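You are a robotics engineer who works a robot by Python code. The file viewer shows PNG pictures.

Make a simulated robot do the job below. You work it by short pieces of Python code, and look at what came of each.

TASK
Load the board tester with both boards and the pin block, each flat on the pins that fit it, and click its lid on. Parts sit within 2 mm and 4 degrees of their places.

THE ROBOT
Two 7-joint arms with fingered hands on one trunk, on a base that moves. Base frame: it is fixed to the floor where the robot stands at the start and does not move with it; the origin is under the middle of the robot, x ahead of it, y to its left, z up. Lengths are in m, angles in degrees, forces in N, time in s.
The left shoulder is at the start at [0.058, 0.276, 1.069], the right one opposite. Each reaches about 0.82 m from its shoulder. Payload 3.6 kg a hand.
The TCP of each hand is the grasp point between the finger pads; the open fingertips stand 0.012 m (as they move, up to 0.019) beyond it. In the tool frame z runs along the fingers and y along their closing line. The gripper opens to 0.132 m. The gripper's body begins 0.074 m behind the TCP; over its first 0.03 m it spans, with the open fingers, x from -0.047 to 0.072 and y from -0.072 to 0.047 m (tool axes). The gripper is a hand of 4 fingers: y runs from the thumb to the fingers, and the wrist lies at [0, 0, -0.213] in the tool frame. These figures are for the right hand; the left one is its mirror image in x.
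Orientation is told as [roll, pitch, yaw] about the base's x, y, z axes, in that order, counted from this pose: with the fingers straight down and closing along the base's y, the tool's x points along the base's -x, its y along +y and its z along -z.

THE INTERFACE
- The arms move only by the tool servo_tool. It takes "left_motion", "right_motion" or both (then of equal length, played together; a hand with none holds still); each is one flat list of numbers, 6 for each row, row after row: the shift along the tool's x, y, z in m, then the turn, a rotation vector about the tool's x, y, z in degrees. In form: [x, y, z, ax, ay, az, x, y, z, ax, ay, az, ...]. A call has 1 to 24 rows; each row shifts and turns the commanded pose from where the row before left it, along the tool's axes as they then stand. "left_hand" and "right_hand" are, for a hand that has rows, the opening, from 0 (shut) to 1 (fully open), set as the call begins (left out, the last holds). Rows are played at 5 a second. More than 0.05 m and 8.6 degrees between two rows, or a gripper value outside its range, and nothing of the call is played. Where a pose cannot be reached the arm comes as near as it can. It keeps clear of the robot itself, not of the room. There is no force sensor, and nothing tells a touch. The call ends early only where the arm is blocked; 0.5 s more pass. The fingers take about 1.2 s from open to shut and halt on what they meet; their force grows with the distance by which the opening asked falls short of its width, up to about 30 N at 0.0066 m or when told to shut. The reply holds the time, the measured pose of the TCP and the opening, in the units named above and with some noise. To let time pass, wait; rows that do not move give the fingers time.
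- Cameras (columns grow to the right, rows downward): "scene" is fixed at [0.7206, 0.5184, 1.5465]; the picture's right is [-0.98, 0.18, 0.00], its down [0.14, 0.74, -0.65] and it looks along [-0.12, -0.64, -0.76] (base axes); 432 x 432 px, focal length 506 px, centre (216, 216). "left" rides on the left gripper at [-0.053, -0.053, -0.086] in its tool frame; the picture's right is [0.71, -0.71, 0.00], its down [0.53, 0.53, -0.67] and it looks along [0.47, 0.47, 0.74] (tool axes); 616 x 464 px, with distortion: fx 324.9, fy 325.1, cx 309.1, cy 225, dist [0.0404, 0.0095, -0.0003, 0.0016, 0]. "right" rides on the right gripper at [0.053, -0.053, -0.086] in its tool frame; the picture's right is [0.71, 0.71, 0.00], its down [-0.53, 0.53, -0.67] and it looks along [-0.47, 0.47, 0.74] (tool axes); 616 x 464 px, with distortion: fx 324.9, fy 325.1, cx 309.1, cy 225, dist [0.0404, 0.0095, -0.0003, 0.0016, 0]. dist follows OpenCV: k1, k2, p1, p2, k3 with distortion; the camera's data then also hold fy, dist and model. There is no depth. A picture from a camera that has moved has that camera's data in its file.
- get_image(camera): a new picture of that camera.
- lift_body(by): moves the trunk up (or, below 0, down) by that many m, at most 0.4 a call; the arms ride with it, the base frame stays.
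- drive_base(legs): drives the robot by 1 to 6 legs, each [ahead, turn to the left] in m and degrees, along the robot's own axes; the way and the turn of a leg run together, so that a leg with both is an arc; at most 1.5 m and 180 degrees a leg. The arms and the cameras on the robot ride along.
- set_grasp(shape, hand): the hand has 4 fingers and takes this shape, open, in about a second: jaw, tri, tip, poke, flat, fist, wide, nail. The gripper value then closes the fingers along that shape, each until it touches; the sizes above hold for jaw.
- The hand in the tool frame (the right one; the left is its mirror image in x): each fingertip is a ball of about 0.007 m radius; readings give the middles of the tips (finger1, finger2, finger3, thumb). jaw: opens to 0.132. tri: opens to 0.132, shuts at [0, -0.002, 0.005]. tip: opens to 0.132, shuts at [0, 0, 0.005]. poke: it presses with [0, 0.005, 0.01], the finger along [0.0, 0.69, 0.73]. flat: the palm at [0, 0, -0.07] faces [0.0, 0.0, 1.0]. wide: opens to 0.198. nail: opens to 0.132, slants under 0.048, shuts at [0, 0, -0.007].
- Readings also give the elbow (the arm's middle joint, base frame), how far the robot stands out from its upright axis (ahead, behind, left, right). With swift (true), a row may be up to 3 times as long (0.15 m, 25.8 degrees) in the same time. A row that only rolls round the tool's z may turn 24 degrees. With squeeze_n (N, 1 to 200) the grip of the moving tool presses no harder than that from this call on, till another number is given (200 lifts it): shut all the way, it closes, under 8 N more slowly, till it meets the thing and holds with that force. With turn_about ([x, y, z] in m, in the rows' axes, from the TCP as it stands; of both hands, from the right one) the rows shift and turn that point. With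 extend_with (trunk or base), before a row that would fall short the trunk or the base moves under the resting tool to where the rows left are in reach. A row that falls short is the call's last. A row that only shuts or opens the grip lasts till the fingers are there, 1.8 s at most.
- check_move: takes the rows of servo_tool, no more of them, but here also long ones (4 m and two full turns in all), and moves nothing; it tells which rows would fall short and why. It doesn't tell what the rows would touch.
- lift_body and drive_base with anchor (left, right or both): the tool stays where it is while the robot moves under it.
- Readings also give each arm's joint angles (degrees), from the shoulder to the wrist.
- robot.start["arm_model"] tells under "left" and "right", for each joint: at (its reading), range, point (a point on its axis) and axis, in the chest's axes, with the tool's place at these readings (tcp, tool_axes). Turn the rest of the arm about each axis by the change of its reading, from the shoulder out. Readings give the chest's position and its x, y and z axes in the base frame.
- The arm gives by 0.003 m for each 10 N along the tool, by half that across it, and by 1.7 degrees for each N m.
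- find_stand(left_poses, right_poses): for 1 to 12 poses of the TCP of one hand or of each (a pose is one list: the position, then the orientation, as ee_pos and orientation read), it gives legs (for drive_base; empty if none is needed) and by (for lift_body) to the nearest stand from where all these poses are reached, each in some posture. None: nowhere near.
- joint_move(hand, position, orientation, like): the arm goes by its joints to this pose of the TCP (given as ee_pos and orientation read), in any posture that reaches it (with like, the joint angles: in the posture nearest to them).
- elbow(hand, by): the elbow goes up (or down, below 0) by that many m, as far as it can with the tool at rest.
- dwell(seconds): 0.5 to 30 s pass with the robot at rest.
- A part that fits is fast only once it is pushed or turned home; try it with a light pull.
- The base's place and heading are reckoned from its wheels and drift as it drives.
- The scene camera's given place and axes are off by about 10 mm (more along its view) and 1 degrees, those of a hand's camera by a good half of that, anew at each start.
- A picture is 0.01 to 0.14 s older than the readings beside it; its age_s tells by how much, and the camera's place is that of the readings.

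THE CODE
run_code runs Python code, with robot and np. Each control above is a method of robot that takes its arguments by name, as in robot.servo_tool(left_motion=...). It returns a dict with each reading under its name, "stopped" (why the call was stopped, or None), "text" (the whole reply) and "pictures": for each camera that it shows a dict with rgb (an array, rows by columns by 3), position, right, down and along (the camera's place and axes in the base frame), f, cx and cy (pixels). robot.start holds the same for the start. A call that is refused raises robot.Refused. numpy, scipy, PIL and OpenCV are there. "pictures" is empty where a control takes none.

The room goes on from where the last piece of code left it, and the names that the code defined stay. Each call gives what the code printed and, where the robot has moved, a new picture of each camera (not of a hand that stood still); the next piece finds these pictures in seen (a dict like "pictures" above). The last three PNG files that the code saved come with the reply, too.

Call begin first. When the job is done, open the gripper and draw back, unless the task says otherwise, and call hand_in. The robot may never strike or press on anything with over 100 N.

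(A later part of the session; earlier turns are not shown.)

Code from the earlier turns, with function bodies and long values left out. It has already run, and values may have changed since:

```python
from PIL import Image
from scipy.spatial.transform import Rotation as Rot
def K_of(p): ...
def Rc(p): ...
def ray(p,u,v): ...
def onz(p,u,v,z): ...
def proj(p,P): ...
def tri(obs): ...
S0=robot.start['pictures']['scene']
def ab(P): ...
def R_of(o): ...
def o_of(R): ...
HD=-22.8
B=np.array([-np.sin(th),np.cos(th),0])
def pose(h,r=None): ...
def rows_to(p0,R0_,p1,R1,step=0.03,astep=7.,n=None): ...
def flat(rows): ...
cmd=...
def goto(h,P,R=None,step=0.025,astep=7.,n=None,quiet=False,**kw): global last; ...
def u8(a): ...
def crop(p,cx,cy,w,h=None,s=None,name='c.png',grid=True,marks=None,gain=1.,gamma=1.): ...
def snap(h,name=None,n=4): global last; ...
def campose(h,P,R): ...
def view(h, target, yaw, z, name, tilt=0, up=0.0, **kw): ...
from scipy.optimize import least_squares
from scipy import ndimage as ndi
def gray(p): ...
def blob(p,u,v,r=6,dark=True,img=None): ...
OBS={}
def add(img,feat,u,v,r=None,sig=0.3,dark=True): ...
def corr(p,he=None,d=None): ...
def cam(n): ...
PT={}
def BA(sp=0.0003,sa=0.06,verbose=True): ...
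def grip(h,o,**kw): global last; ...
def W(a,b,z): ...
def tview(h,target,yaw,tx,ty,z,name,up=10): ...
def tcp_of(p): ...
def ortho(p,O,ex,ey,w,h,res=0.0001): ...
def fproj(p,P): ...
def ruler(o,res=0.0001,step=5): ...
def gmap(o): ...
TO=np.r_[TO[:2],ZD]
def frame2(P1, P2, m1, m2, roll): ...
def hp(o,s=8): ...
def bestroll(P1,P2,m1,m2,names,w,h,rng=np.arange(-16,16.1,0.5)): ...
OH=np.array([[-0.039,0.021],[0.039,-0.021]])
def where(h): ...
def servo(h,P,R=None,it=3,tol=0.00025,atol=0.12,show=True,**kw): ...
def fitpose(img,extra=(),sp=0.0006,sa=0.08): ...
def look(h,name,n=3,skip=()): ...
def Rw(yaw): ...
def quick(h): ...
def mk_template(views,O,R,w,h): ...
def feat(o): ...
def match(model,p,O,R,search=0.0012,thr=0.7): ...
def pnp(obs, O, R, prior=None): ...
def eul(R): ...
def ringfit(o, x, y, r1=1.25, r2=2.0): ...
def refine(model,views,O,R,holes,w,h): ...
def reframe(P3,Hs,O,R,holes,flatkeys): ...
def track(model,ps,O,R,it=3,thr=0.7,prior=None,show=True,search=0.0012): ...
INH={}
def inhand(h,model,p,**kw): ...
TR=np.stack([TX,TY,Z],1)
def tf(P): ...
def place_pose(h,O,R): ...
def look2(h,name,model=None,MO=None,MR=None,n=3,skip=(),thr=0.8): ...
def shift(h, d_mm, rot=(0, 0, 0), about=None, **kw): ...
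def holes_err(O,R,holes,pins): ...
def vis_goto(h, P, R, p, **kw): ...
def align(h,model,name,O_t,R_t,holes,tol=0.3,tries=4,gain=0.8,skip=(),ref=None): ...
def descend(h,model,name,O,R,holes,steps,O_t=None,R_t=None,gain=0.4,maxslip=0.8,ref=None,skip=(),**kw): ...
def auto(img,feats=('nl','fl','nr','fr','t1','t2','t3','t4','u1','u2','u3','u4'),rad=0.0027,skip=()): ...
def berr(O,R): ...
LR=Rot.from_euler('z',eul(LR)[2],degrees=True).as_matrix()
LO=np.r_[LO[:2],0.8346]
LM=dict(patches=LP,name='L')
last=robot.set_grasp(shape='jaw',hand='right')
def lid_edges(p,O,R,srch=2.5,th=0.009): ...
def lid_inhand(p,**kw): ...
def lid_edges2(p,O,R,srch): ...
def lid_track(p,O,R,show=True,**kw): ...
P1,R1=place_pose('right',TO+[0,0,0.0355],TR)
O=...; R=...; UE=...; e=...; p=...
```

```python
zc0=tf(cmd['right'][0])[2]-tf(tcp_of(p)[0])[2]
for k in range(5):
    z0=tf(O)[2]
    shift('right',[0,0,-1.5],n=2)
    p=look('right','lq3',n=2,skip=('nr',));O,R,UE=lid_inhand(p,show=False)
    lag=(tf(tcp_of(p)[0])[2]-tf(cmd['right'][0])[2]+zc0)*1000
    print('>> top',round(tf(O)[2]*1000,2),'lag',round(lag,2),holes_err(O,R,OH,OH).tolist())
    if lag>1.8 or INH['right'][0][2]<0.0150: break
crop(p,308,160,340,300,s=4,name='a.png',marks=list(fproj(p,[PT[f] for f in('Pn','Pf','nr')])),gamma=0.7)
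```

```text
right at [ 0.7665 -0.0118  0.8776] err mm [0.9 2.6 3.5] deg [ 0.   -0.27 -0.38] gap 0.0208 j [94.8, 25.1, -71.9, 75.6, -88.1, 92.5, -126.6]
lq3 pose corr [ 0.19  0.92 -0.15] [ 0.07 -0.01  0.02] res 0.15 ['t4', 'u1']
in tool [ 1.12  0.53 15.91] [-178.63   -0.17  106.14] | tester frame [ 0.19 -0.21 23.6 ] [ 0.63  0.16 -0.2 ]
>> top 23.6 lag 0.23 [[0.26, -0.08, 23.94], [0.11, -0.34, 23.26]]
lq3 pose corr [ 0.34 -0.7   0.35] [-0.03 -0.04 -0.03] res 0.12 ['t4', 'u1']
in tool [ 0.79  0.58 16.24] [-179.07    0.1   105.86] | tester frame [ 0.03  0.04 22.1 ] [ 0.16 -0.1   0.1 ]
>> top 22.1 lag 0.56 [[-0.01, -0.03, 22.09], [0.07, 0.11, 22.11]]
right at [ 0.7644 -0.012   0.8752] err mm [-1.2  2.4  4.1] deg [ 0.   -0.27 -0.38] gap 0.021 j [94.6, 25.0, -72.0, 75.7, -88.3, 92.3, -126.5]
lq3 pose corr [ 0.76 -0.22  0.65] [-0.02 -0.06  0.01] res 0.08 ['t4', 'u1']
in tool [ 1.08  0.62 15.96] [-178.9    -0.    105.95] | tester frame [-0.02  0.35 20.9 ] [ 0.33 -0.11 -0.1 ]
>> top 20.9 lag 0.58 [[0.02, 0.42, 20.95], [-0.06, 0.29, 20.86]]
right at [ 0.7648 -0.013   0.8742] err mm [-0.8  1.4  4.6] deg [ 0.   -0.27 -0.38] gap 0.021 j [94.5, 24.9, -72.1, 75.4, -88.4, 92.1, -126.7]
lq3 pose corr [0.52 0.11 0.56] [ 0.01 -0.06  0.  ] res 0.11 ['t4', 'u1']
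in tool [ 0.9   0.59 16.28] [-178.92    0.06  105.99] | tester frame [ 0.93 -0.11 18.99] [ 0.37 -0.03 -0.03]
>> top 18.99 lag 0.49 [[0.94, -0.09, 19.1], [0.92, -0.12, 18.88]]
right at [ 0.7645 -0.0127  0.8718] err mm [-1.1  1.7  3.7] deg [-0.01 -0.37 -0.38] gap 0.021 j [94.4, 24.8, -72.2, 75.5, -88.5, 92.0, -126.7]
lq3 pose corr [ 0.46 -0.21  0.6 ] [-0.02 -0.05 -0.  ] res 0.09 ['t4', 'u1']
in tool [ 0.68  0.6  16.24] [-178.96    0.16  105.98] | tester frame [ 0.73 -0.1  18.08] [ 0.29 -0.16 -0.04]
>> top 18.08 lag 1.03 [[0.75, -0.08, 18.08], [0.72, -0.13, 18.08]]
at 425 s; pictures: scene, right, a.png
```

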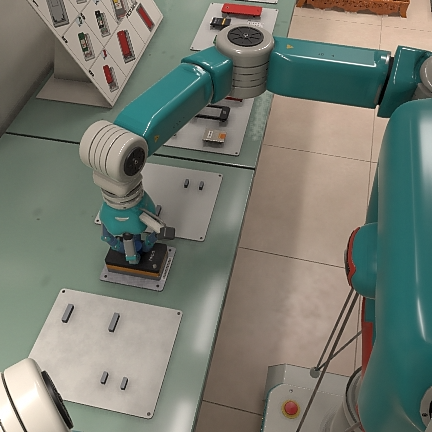

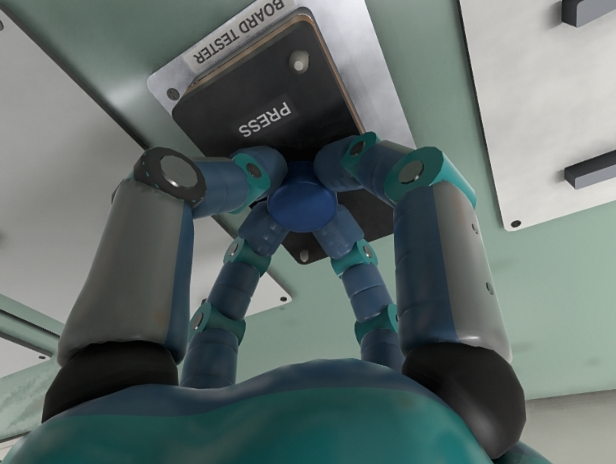

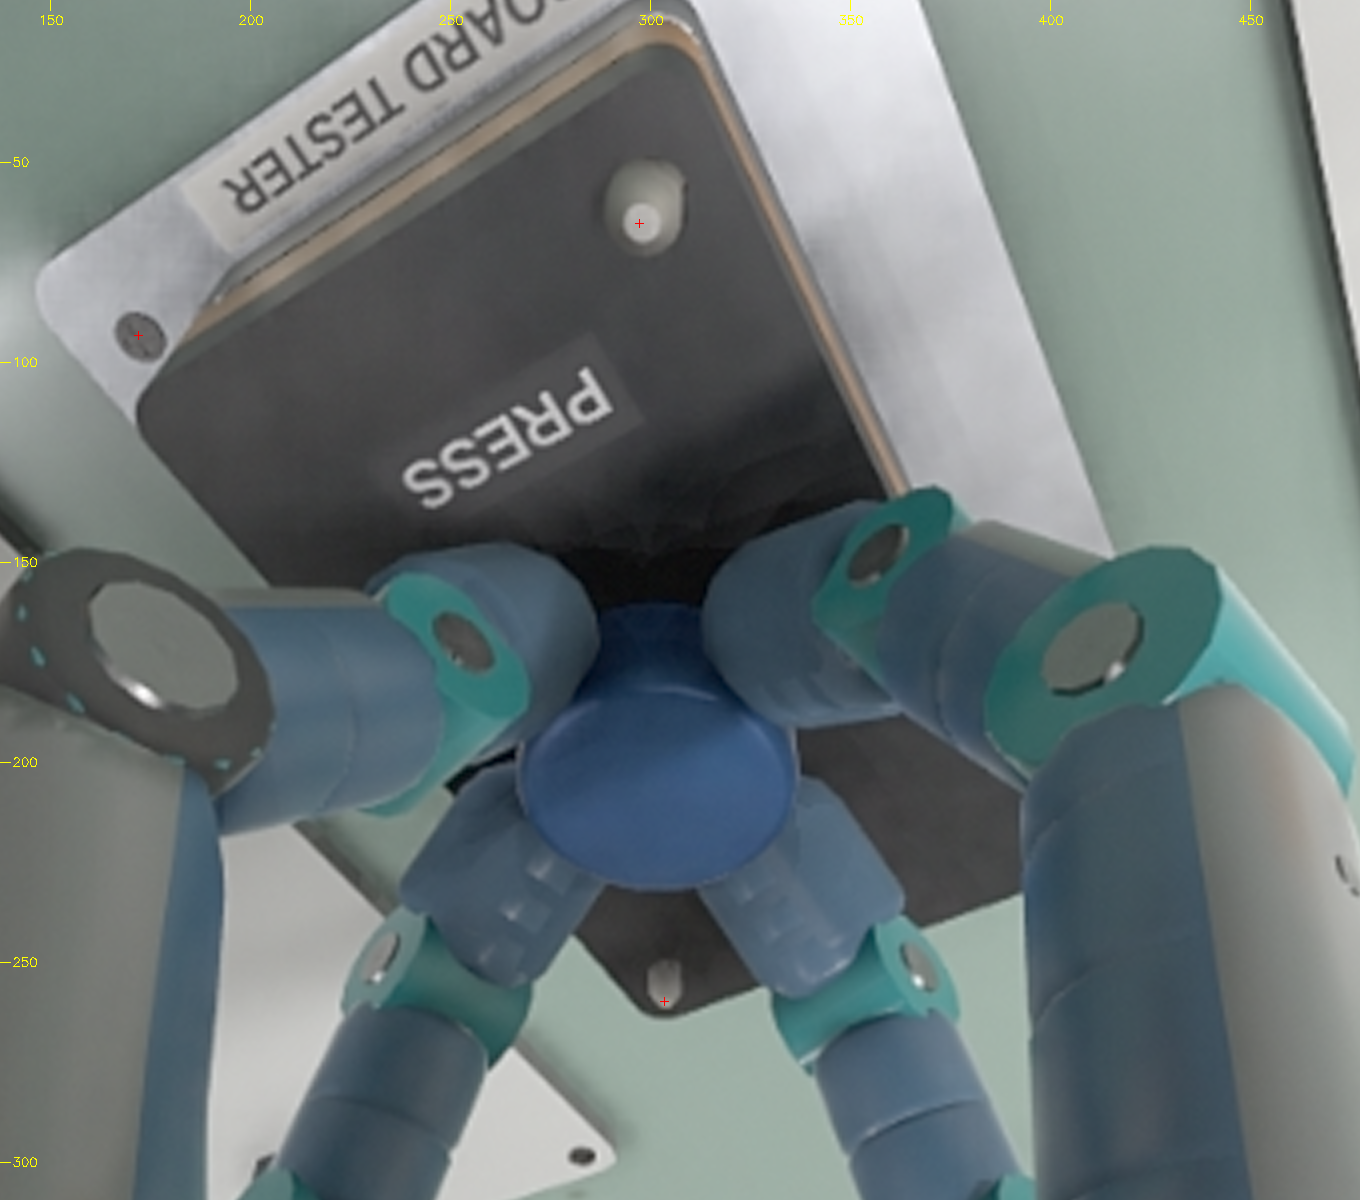

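```python
import io,contextlib
def meas(name='lq4'):
    with contextlib.redirect_stdout(io.StringIO()):
        p=look('right',name,n=2);O,R,UE=lid_inhand(p,show=False)
    lag=(tf(tcp_of(p)[0])[2]-tf(cmd['right'][0])[2]+zc0)*1000
    print('lid',np.round(tf(O)*1000,2),np.round(eul(TR.T@R),2),'in tool z',round(INH['right'][0][2]*1000,2),'lag',round(lag,2),'~N',round(lag/0.3),[f for i,f in OBS if i==name],last['stopped'])
    return p,O,R,lag
p,O,R,lag=meas()
_goto=goto
for k in range(5):
    with contextlib.redirect_stdout(io.StringIO()): shift('right',[0,0,-2],n=2)
    st=last['stopped']
    p,O,R,lag=meas()
    if st or lag>6.5: print(st);break
crop(p,308,160,340,300,s=4,name='a.png',marks=list(fproj(p,[PT[f] for f in('Pn','Pf','nr')])),gamma=0.7)
```

```text
lid [ 0.54 -0.09 18.24] [ 0.27 -0.16 -0.01] in tool z 16.21 lag 1.17 ~N 4 ['nr', 't4', 'u1'] None
lid [ 0.47  0.03 18.36] [ 0.19 -0.03 -0.04] in tool z 15.87 lag 2.95 ~N 10 ['nr', 't4', 'u1'] None
lid [ 0.47  0.1  18.46] [ 0.14  0.04 -0.15] in tool z 15.67 lag 4.84 ~N 16 ['nr', 't4', 'u1'] None
lid [ 0.28  0.18 18.84] [-0.06  0.21 -0.11] in tool z 15.08 lag 6.63 ~N 22 ['nr', 't4', 'u1'] None
None
at 431 s; pictures: scene, a.png
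```

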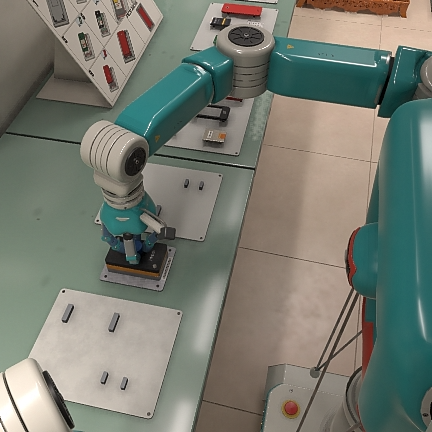

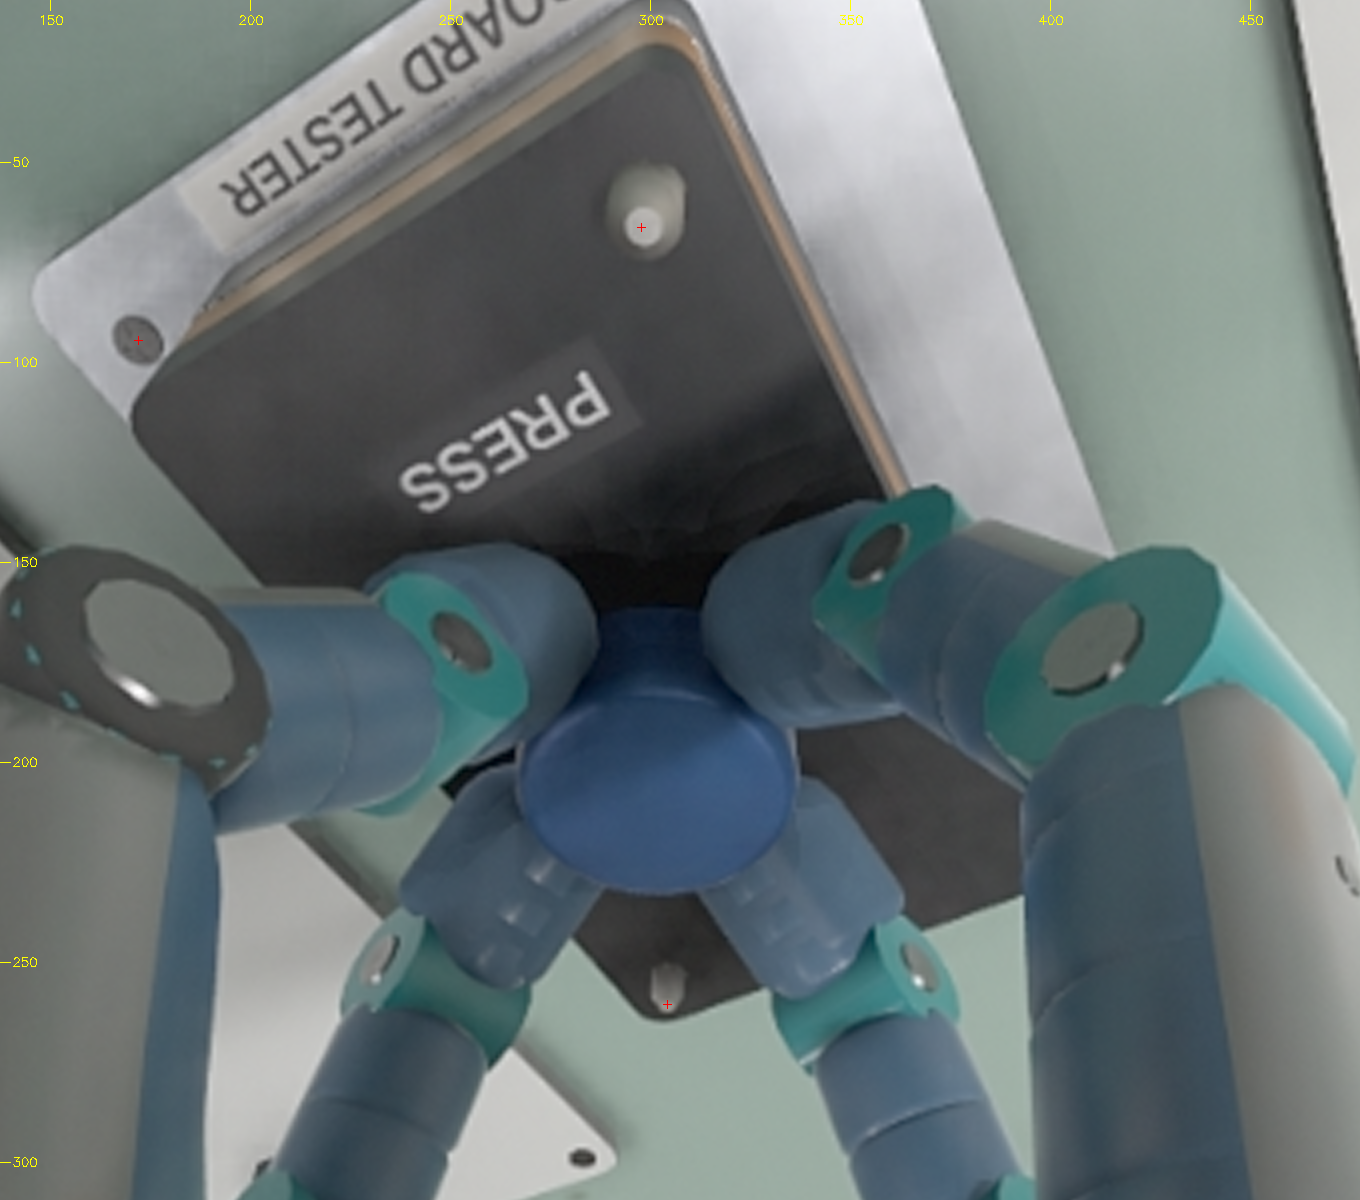

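```python
for dz in (5.0,1.8,1.2,1.0):
    with contextlib.redirect_stdout(io.StringIO()): shift('right',[0,0,dz],n=2)
    p,O,R,lag=meas()
    if tf(O)[2]>0.0196: break
crop(p,308,160,340,300,s=4,name='a.png',marks=list(fproj(p,[PT[f] for f in('Pn','Pf','nr')])),gamma=0.7)
```

```text
lid [ 0.49  0.19 18.65] [ 0.    0.28 -0.22] in tool z 15.43 lag 1.81 ~N 6 ['t4', 'u1'] None
lid [ 0.43  0.04 18.61] [ 0.04  0.23 -0.13] in tool z 15.59 lag 0.12 ~N 0 ['t4', 'u1'] None
lid [ 0.36  0.05 18.66] [-0.01  0.21 -0.07] in tool z 15.91 lag -0.71 ~N -2 ['t4', 'u1'] None
lid [ 0.39  0.04 18.59] [ 0.03  0.19 -0.06] in tool z 16.07 lag -1.62 ~N -5 ['t4', 'u1'] None
at 439 s; pictures: scene, a.png
```

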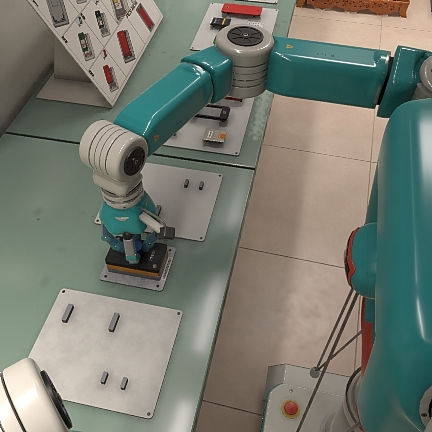

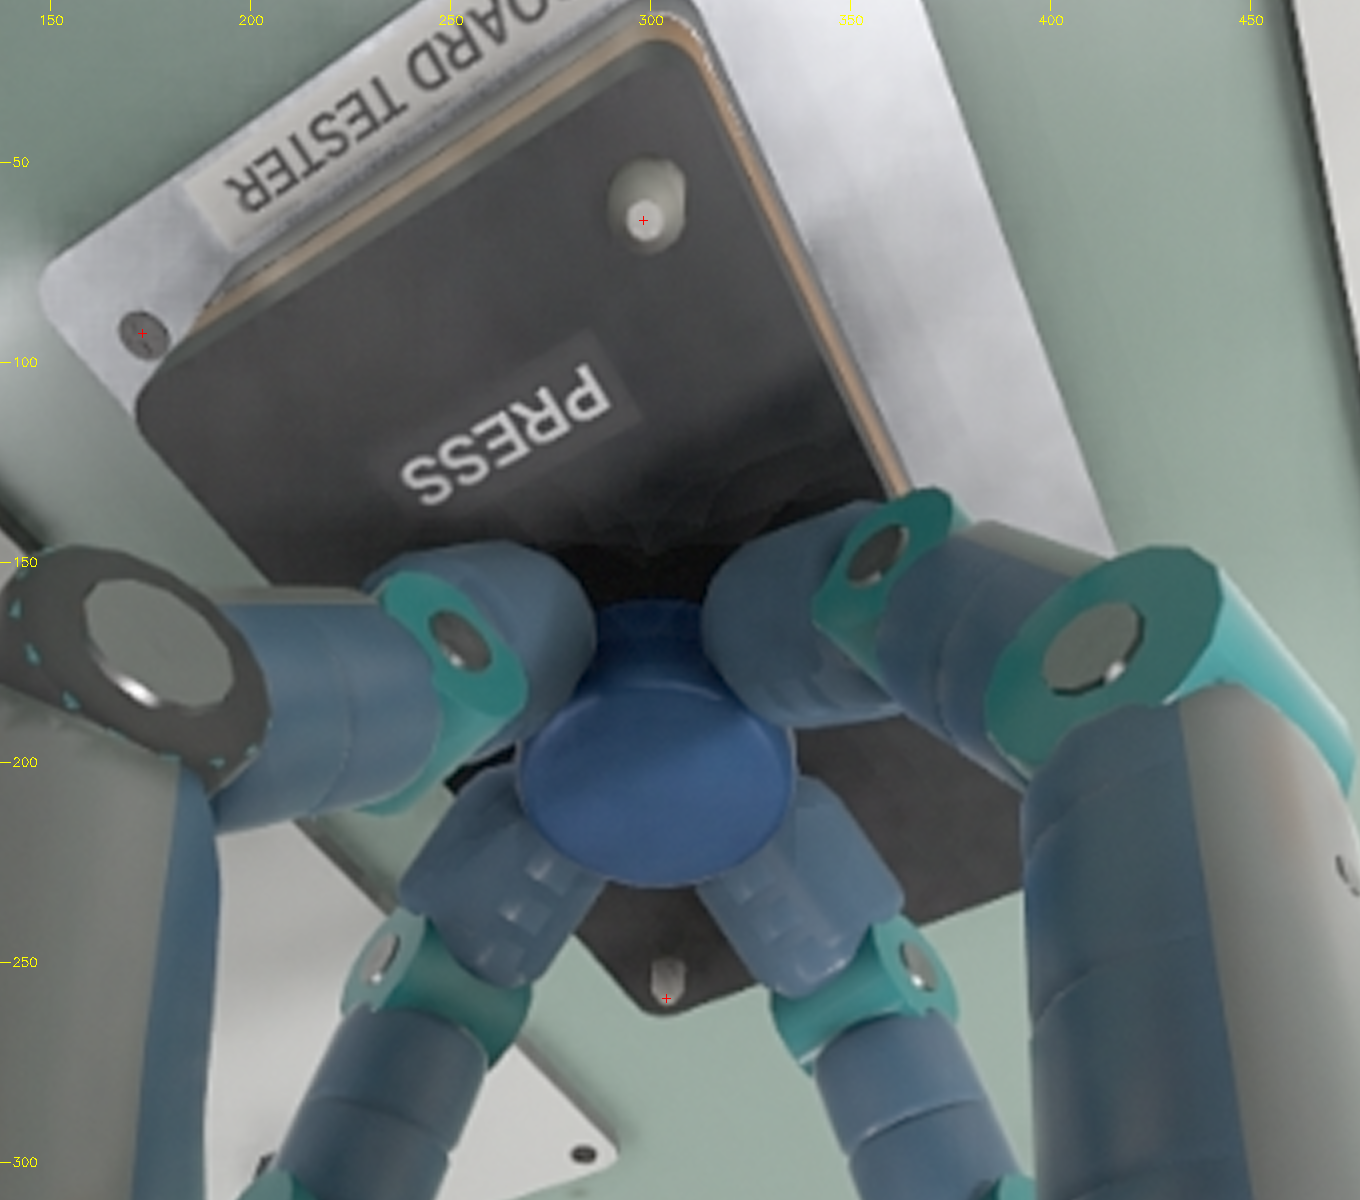

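```python
with contextlib.redirect_stdout(io.StringIO()): shift('right',[0,0,1.2],n=2)
p,O,R,lag=meas()
if tf(O)[2]<0.0193:
    with contextlib.redirect_stdout(io.StringIO()): shift('right',[0,0,lag-7.0],n=5)
    p,O,R,lag=meas()
    with contextlib.redirect_stdout(io.StringIO()): shift('right',[0,0,lag-0.5],n=4)
    p,O,R,lag=meas()
    grip('right',0.36)
    shift('right',[0,0,55],step=0.01)
    p=look('right','lq5');O,R,UE=lid_track(p,O,R);print(tf(O)*1000,eul(TR.T@R))
crop(p,308,140,340,280,s=4,name='a.png',gamma=0.7)
```

```text
lid [ 0.25  0.16 18.54] [-0.1   0.13 -0.08] in tool z 16.21 lag -2.73 ~N -9 ['t4', 'u1'] None
lid [ 0.19 -0.06 18.83] [ 0.06  0.27 -0.03] in tool z 15.22 lag 6.3 ~N 21 ['t4', 'u1'] None
lid [ 0.31  0.03 18.74] [-0.03  0.2  -0.08] in tool z 15.7 lag 0.9 ~N 3 ['t4', 'u1'] None
gap 0.0477 [[0.0304, 0.0001, 0.0054], [0.0006, 0.03, 0.0049], [-0.0305, -0.0005, 0.005], [-0.0001, -0.0298, 0.0047]] None
right at [ 0.7647 -0.0124  0.9281] err mm [-0.9  2.   4.8] deg [-0.01 -0.37 -0.48] gap 0.0481 j [99.3, 25.9, -69.4, 74.1, -84.8, 96.7, -127.2]
lq5 pose corr [-0.18 -0.   -0.1 ] [ 0.    0.01 -0.01] res 0.03 ['t4']
edges [[59, 17, 13, 19]] rms 0.31 dr [-0.23 -0.06] sd [0.04 0.1  0.25] [0.32 0.18 0.06]
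[ 0.6101 -0.0461 18.3934] [-0.2202  0.2389 -0.1577]
at 450 s; pictures: scene, right, a.png
```

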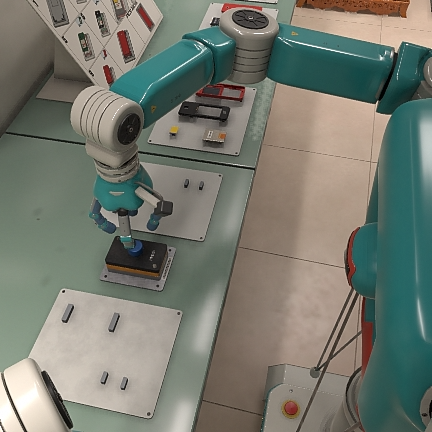

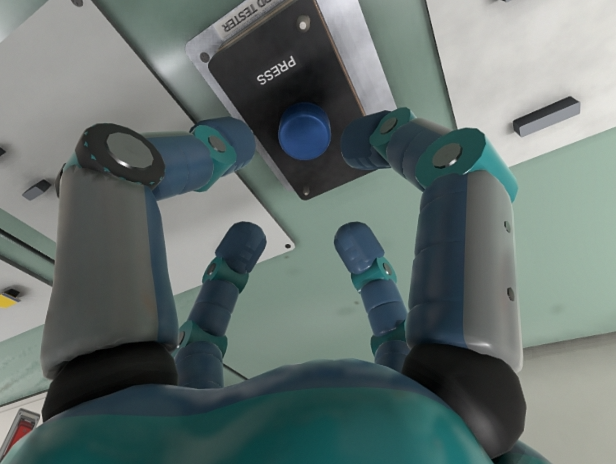

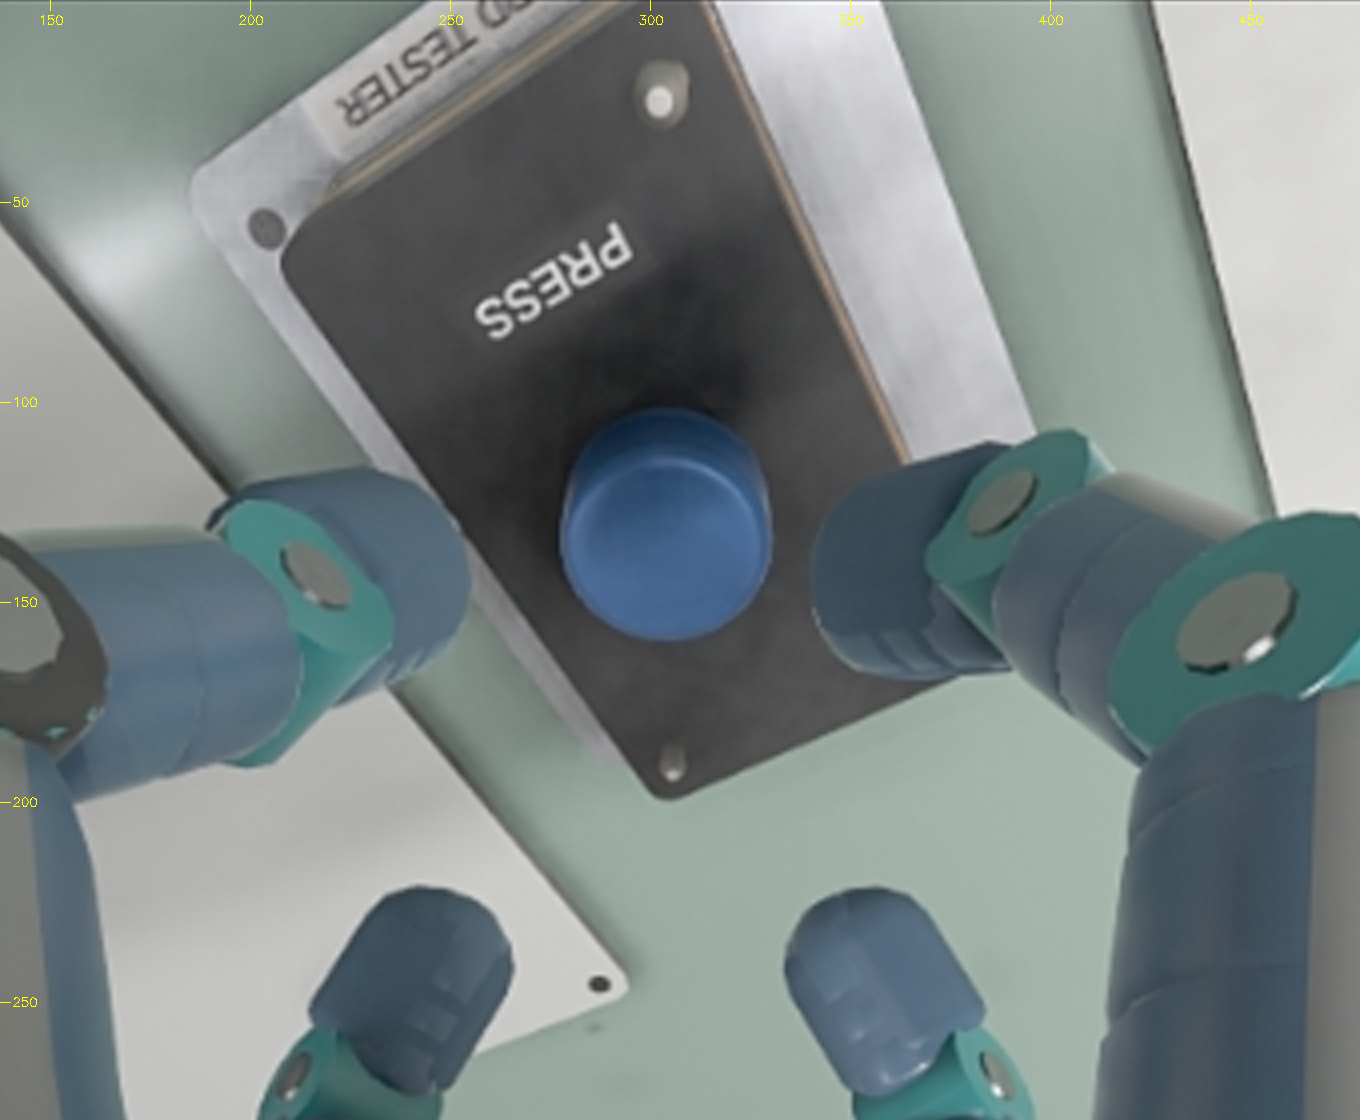

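```python
shift('right',[0,0,25],step=0.012)
grip('right',1.0)
oo=[]
for i,(yaw,b) in enumerate(((225,0.385),(45,0.185))):
    a_=0.71
    goto('right',cmd['right'][0],Rw(HD+(225 if i==0 else 135)),quiet=True)
    goto('right',W(a_,b,0.925),Rw(HD+yaw),quiet=True)
    p=look('right','f%d'%i)
    u,v=fproj(p,TO+[0,0,0.012])[0];oo.append(crop(p,u,v,180,110,s=7,name=None,gamma=0.7))
O,R,UE=lid_track([cam('f0'),cam('f1'),cam('lq5')],O,R);print('lid',tf(O)*1000,eul(TR.T@R))
Image.fromarray(np.vstack(oo)).save('a.png')
goto('right',W(0.60,0.03,1.02),Rw(HD+45),quiet=True)
grip('left',1.0)
sc=snap('scene','s2',n=2)
Image.fromarray(np.hstack([crop(S0,216,216,432,432,s=2,name=None,grid=False),crop(sc,216,216,432,432,s=2,name=None,grid=False)])).save('b.png')
print(last['text'])
```

```text
gap 0.131 [[0.0728, -0.0012, 0.0052], [-0.0004, 0.0717, 0.006], [-0.0733, 0.0003, 0.0053], [0.001, -0.0728, 0.0062]] None
right at [ 0.7646 -0.0131  0.9531] err mm [-1.   1.3  4.8] deg [-0.09 -0.04 -0.4 ] gap 0.131 j [102.5, 27.1, -70.1, 73.3, -81.4, 96.8, -66.1]
f0 pose corr [-0.19 -0.29  0.15] [ 0.02 -0.02 -0.02] res 0.2 ['fl', 't2', 'u2']
right at [ 0.724  -0.1023  0.9283] err mm [-2.2  2.3  3.3] deg [ 0.15 -0.37 -0.3 ] gap 0.131 j [102.1, 45.0, -80.5, 89.0, -75.8, 87.3, 110.0]
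f1 pose corr [ 0.24 -0.44  0.08] [ 0.05 -0.01 -0.01] res 0.31 ['fr', 't3', 't4', 'u3', 'u4']
edges [[58, 42, 18, 13], [71, 42, 18, 16], [59, 13, 11, 19]] rms 0.3 dr [-0.2  -0.11] sd [0.03 0.03 0.03] [0.07 0.07 0.04]
lid [ 0.0704  0.088  18.7942] [-0.0326 -0.0387 -0.0391]
right at [ 0.5623 -0.2006  1.0226] err mm [-2.4  4.3  2.6] deg [ 0.23 -0.56  0.  ] gap 0.131 j [104.9, 80.2, -71.6, 116.6, -63.6, 96.9, 106.6]
gap 0.1314 [[-0.0964, 0.0002, -0.0093], [0.0004, 0.0732, 0.0053], [0.0968, -0.0008, -0.0099], [0.0003, -0.0733, 0.0046]] None
time: 469.2
left_ee_pos: [0.8331, 0.3887, 1.0024]
left_orientation: [0.1, -0.2, 22.1]
left_finger_gap: 0.1315
left_shape: tip
left_fingertips: [[-0.0964, 0.0002, -0.0093], [0.0004, 0.0732, 0.0053], [0.0968, -0.0008, -0.0099], [0.0003, -0.0733, 0.0046]]
left_joint angles: [95.6, 90.1, -70.1, 110.3, -69.0, 98.3, -1.8]
left_elbow: [0.691, 0.6363, 1.1673]
right_ee_pos: [0.5624, -0.2008, 1.0223]
right_orientation: [0.0, -0.5, 22.2]
right_finger_gap: 0.131
right_shape: jaw
right_fingertips: [[0.0728, -0.0012, 0.0052], [-0.0004, 0.0717, 0.006], [-0.0733, 0.0003, 0.0053], [0.001, -0.0728, 0.0062]]
right_joint angles: [104.9, 80.1, -71.7, 116.5, -63.6, 97.0, 106.6]
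right_elbow: [0.3228, -0.3603, 1.1887]
trunk travel left (down, up): [-0.326, 0.35]
robot x, y, heading: [0.3128, 0.2016, -22.8]
stands out: [0.515, 0.25, 0.619, 0.581]
chest position: [0.3283, 0.1958, 1.0483]
chest axes: [[0.92, -0.3841, -0.0776], [0.3853, 0.9228, 0.0], [0.0716, -0.0299, 0.997]]
at 469 s; pictures: scene, right, left, a.png, b.png
```

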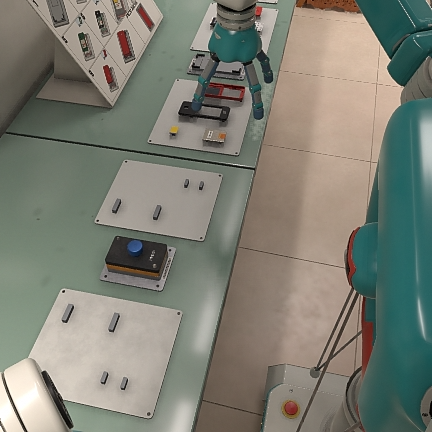

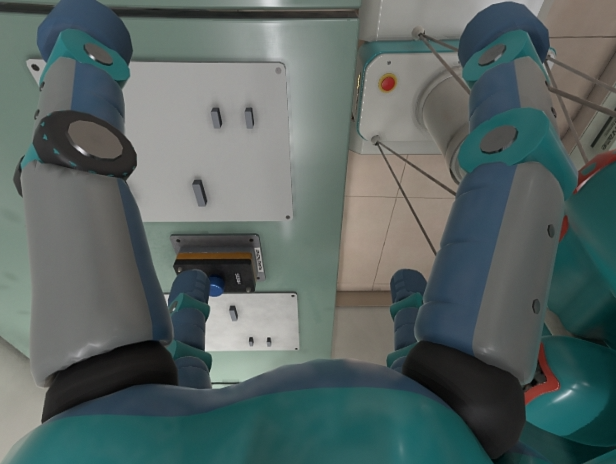

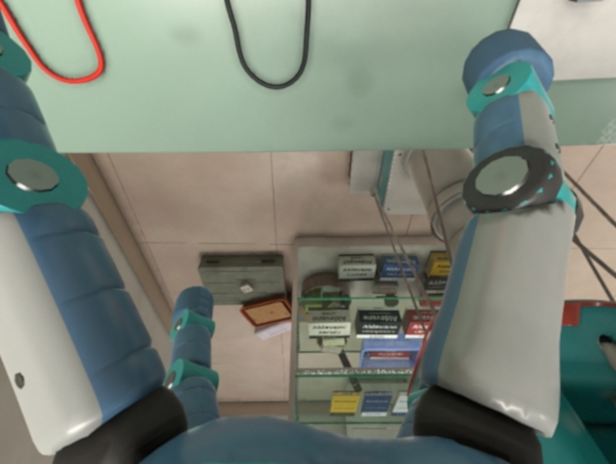

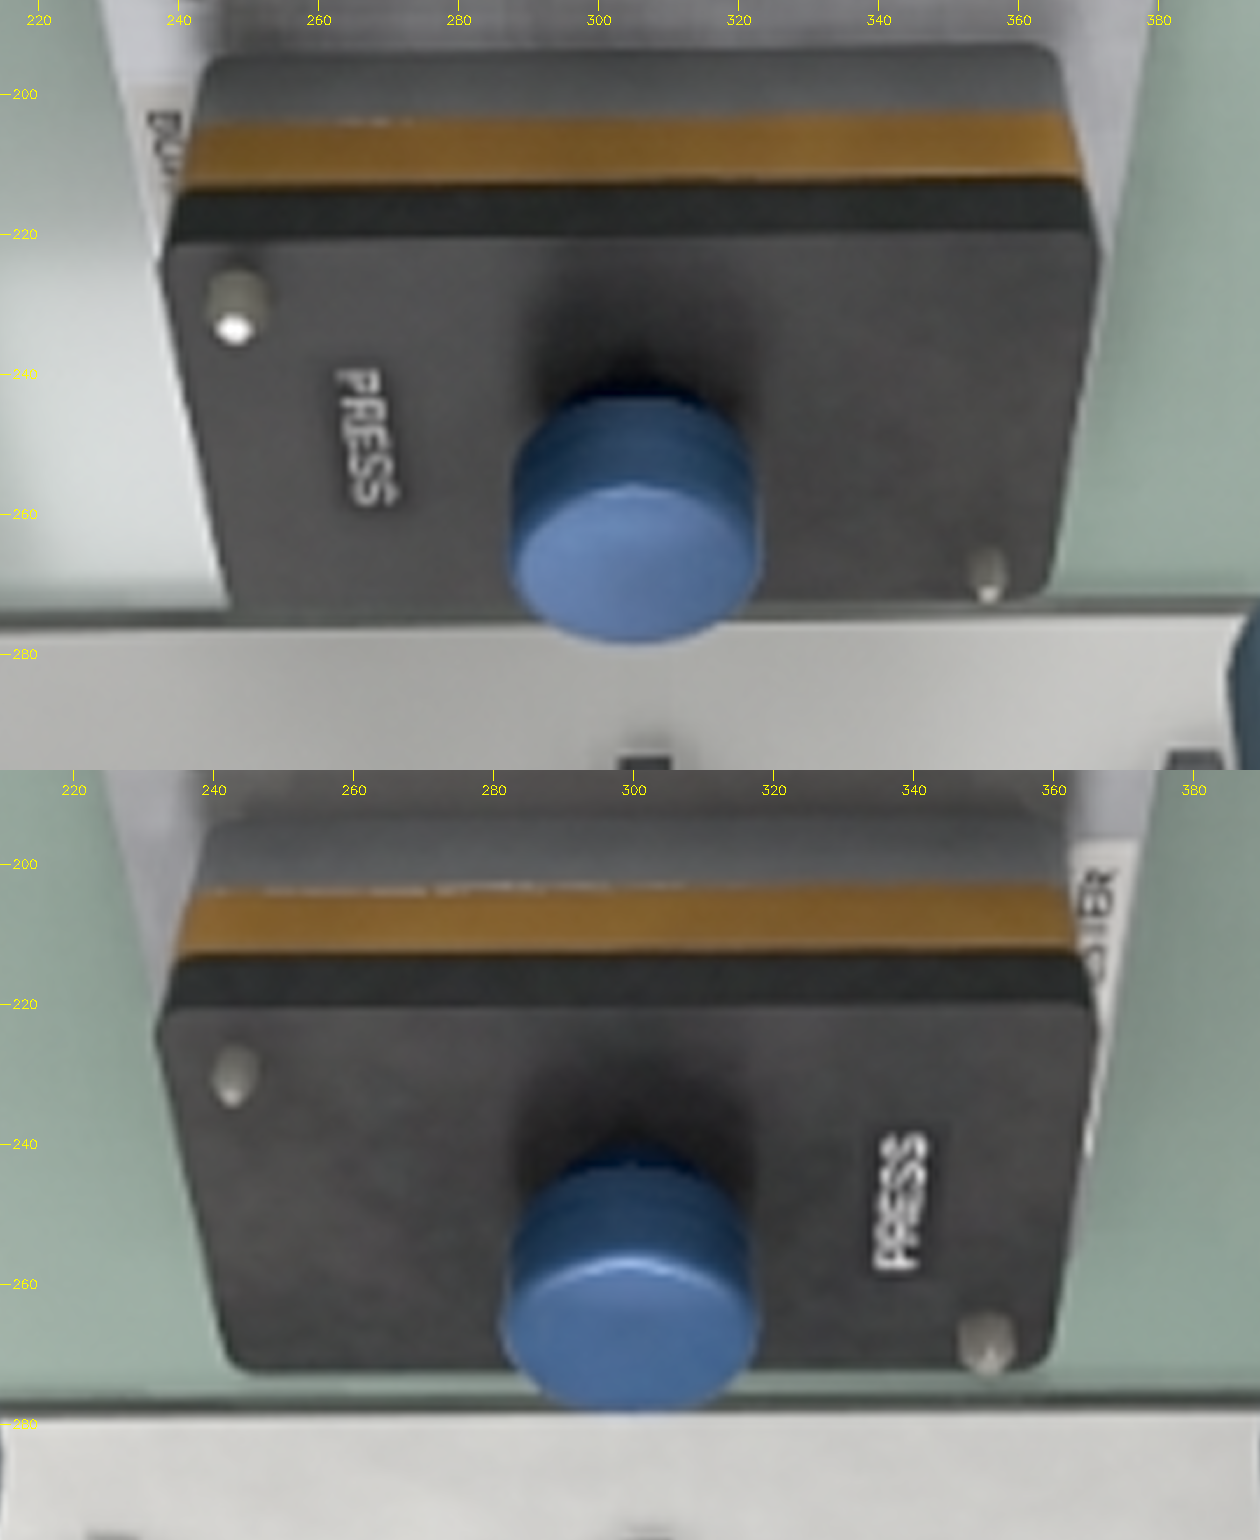

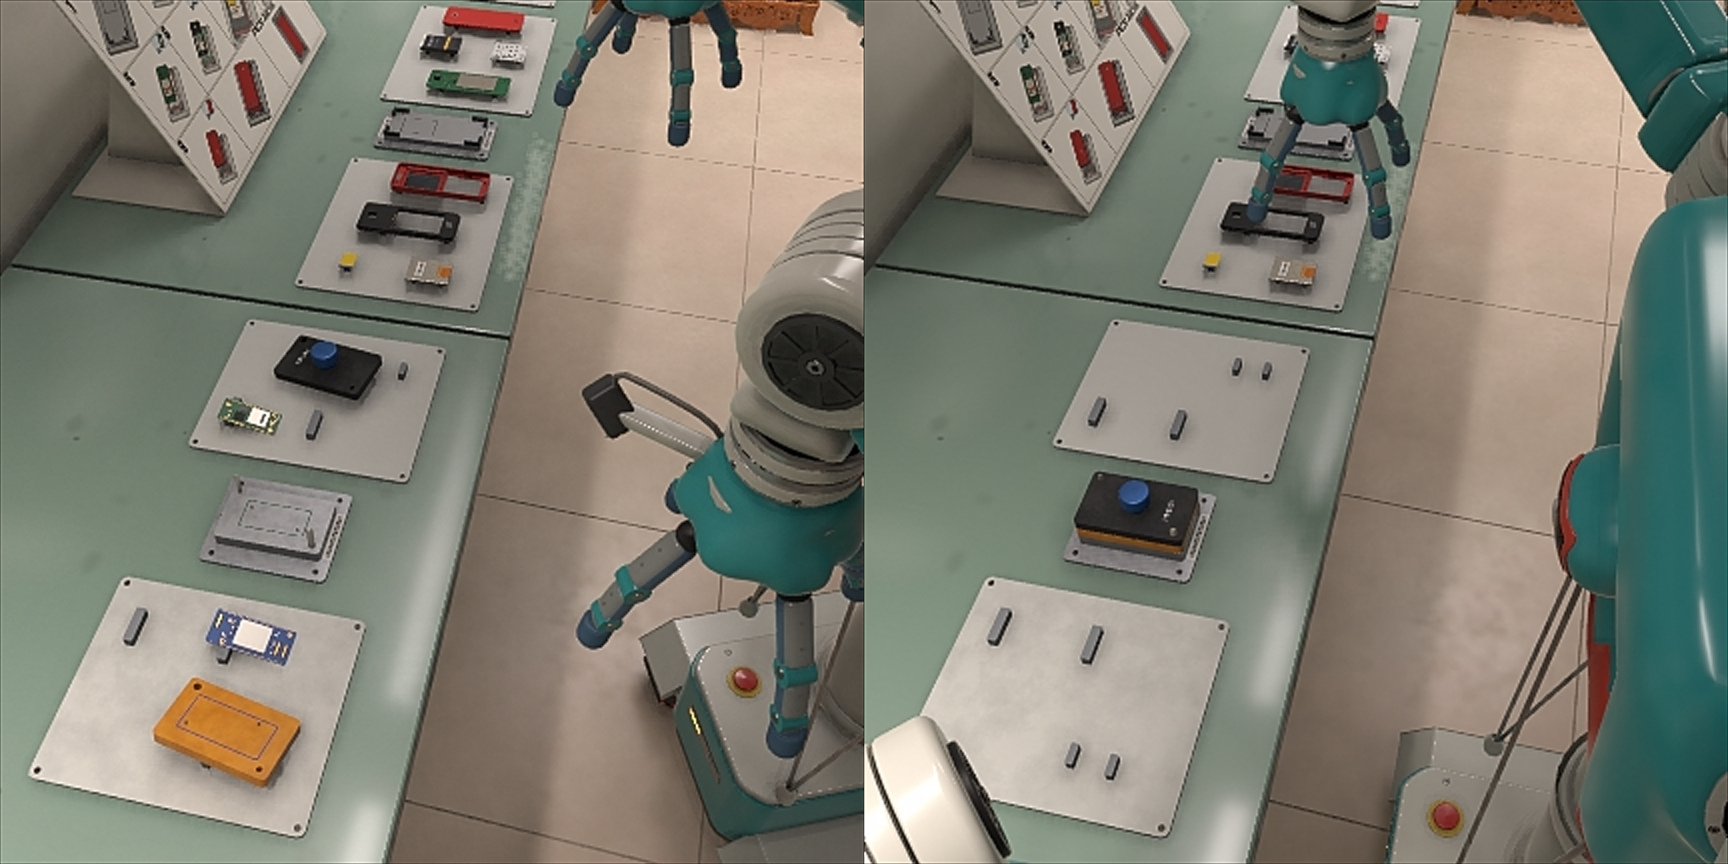

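Request:
hand_in()

```text
Handed in.
```

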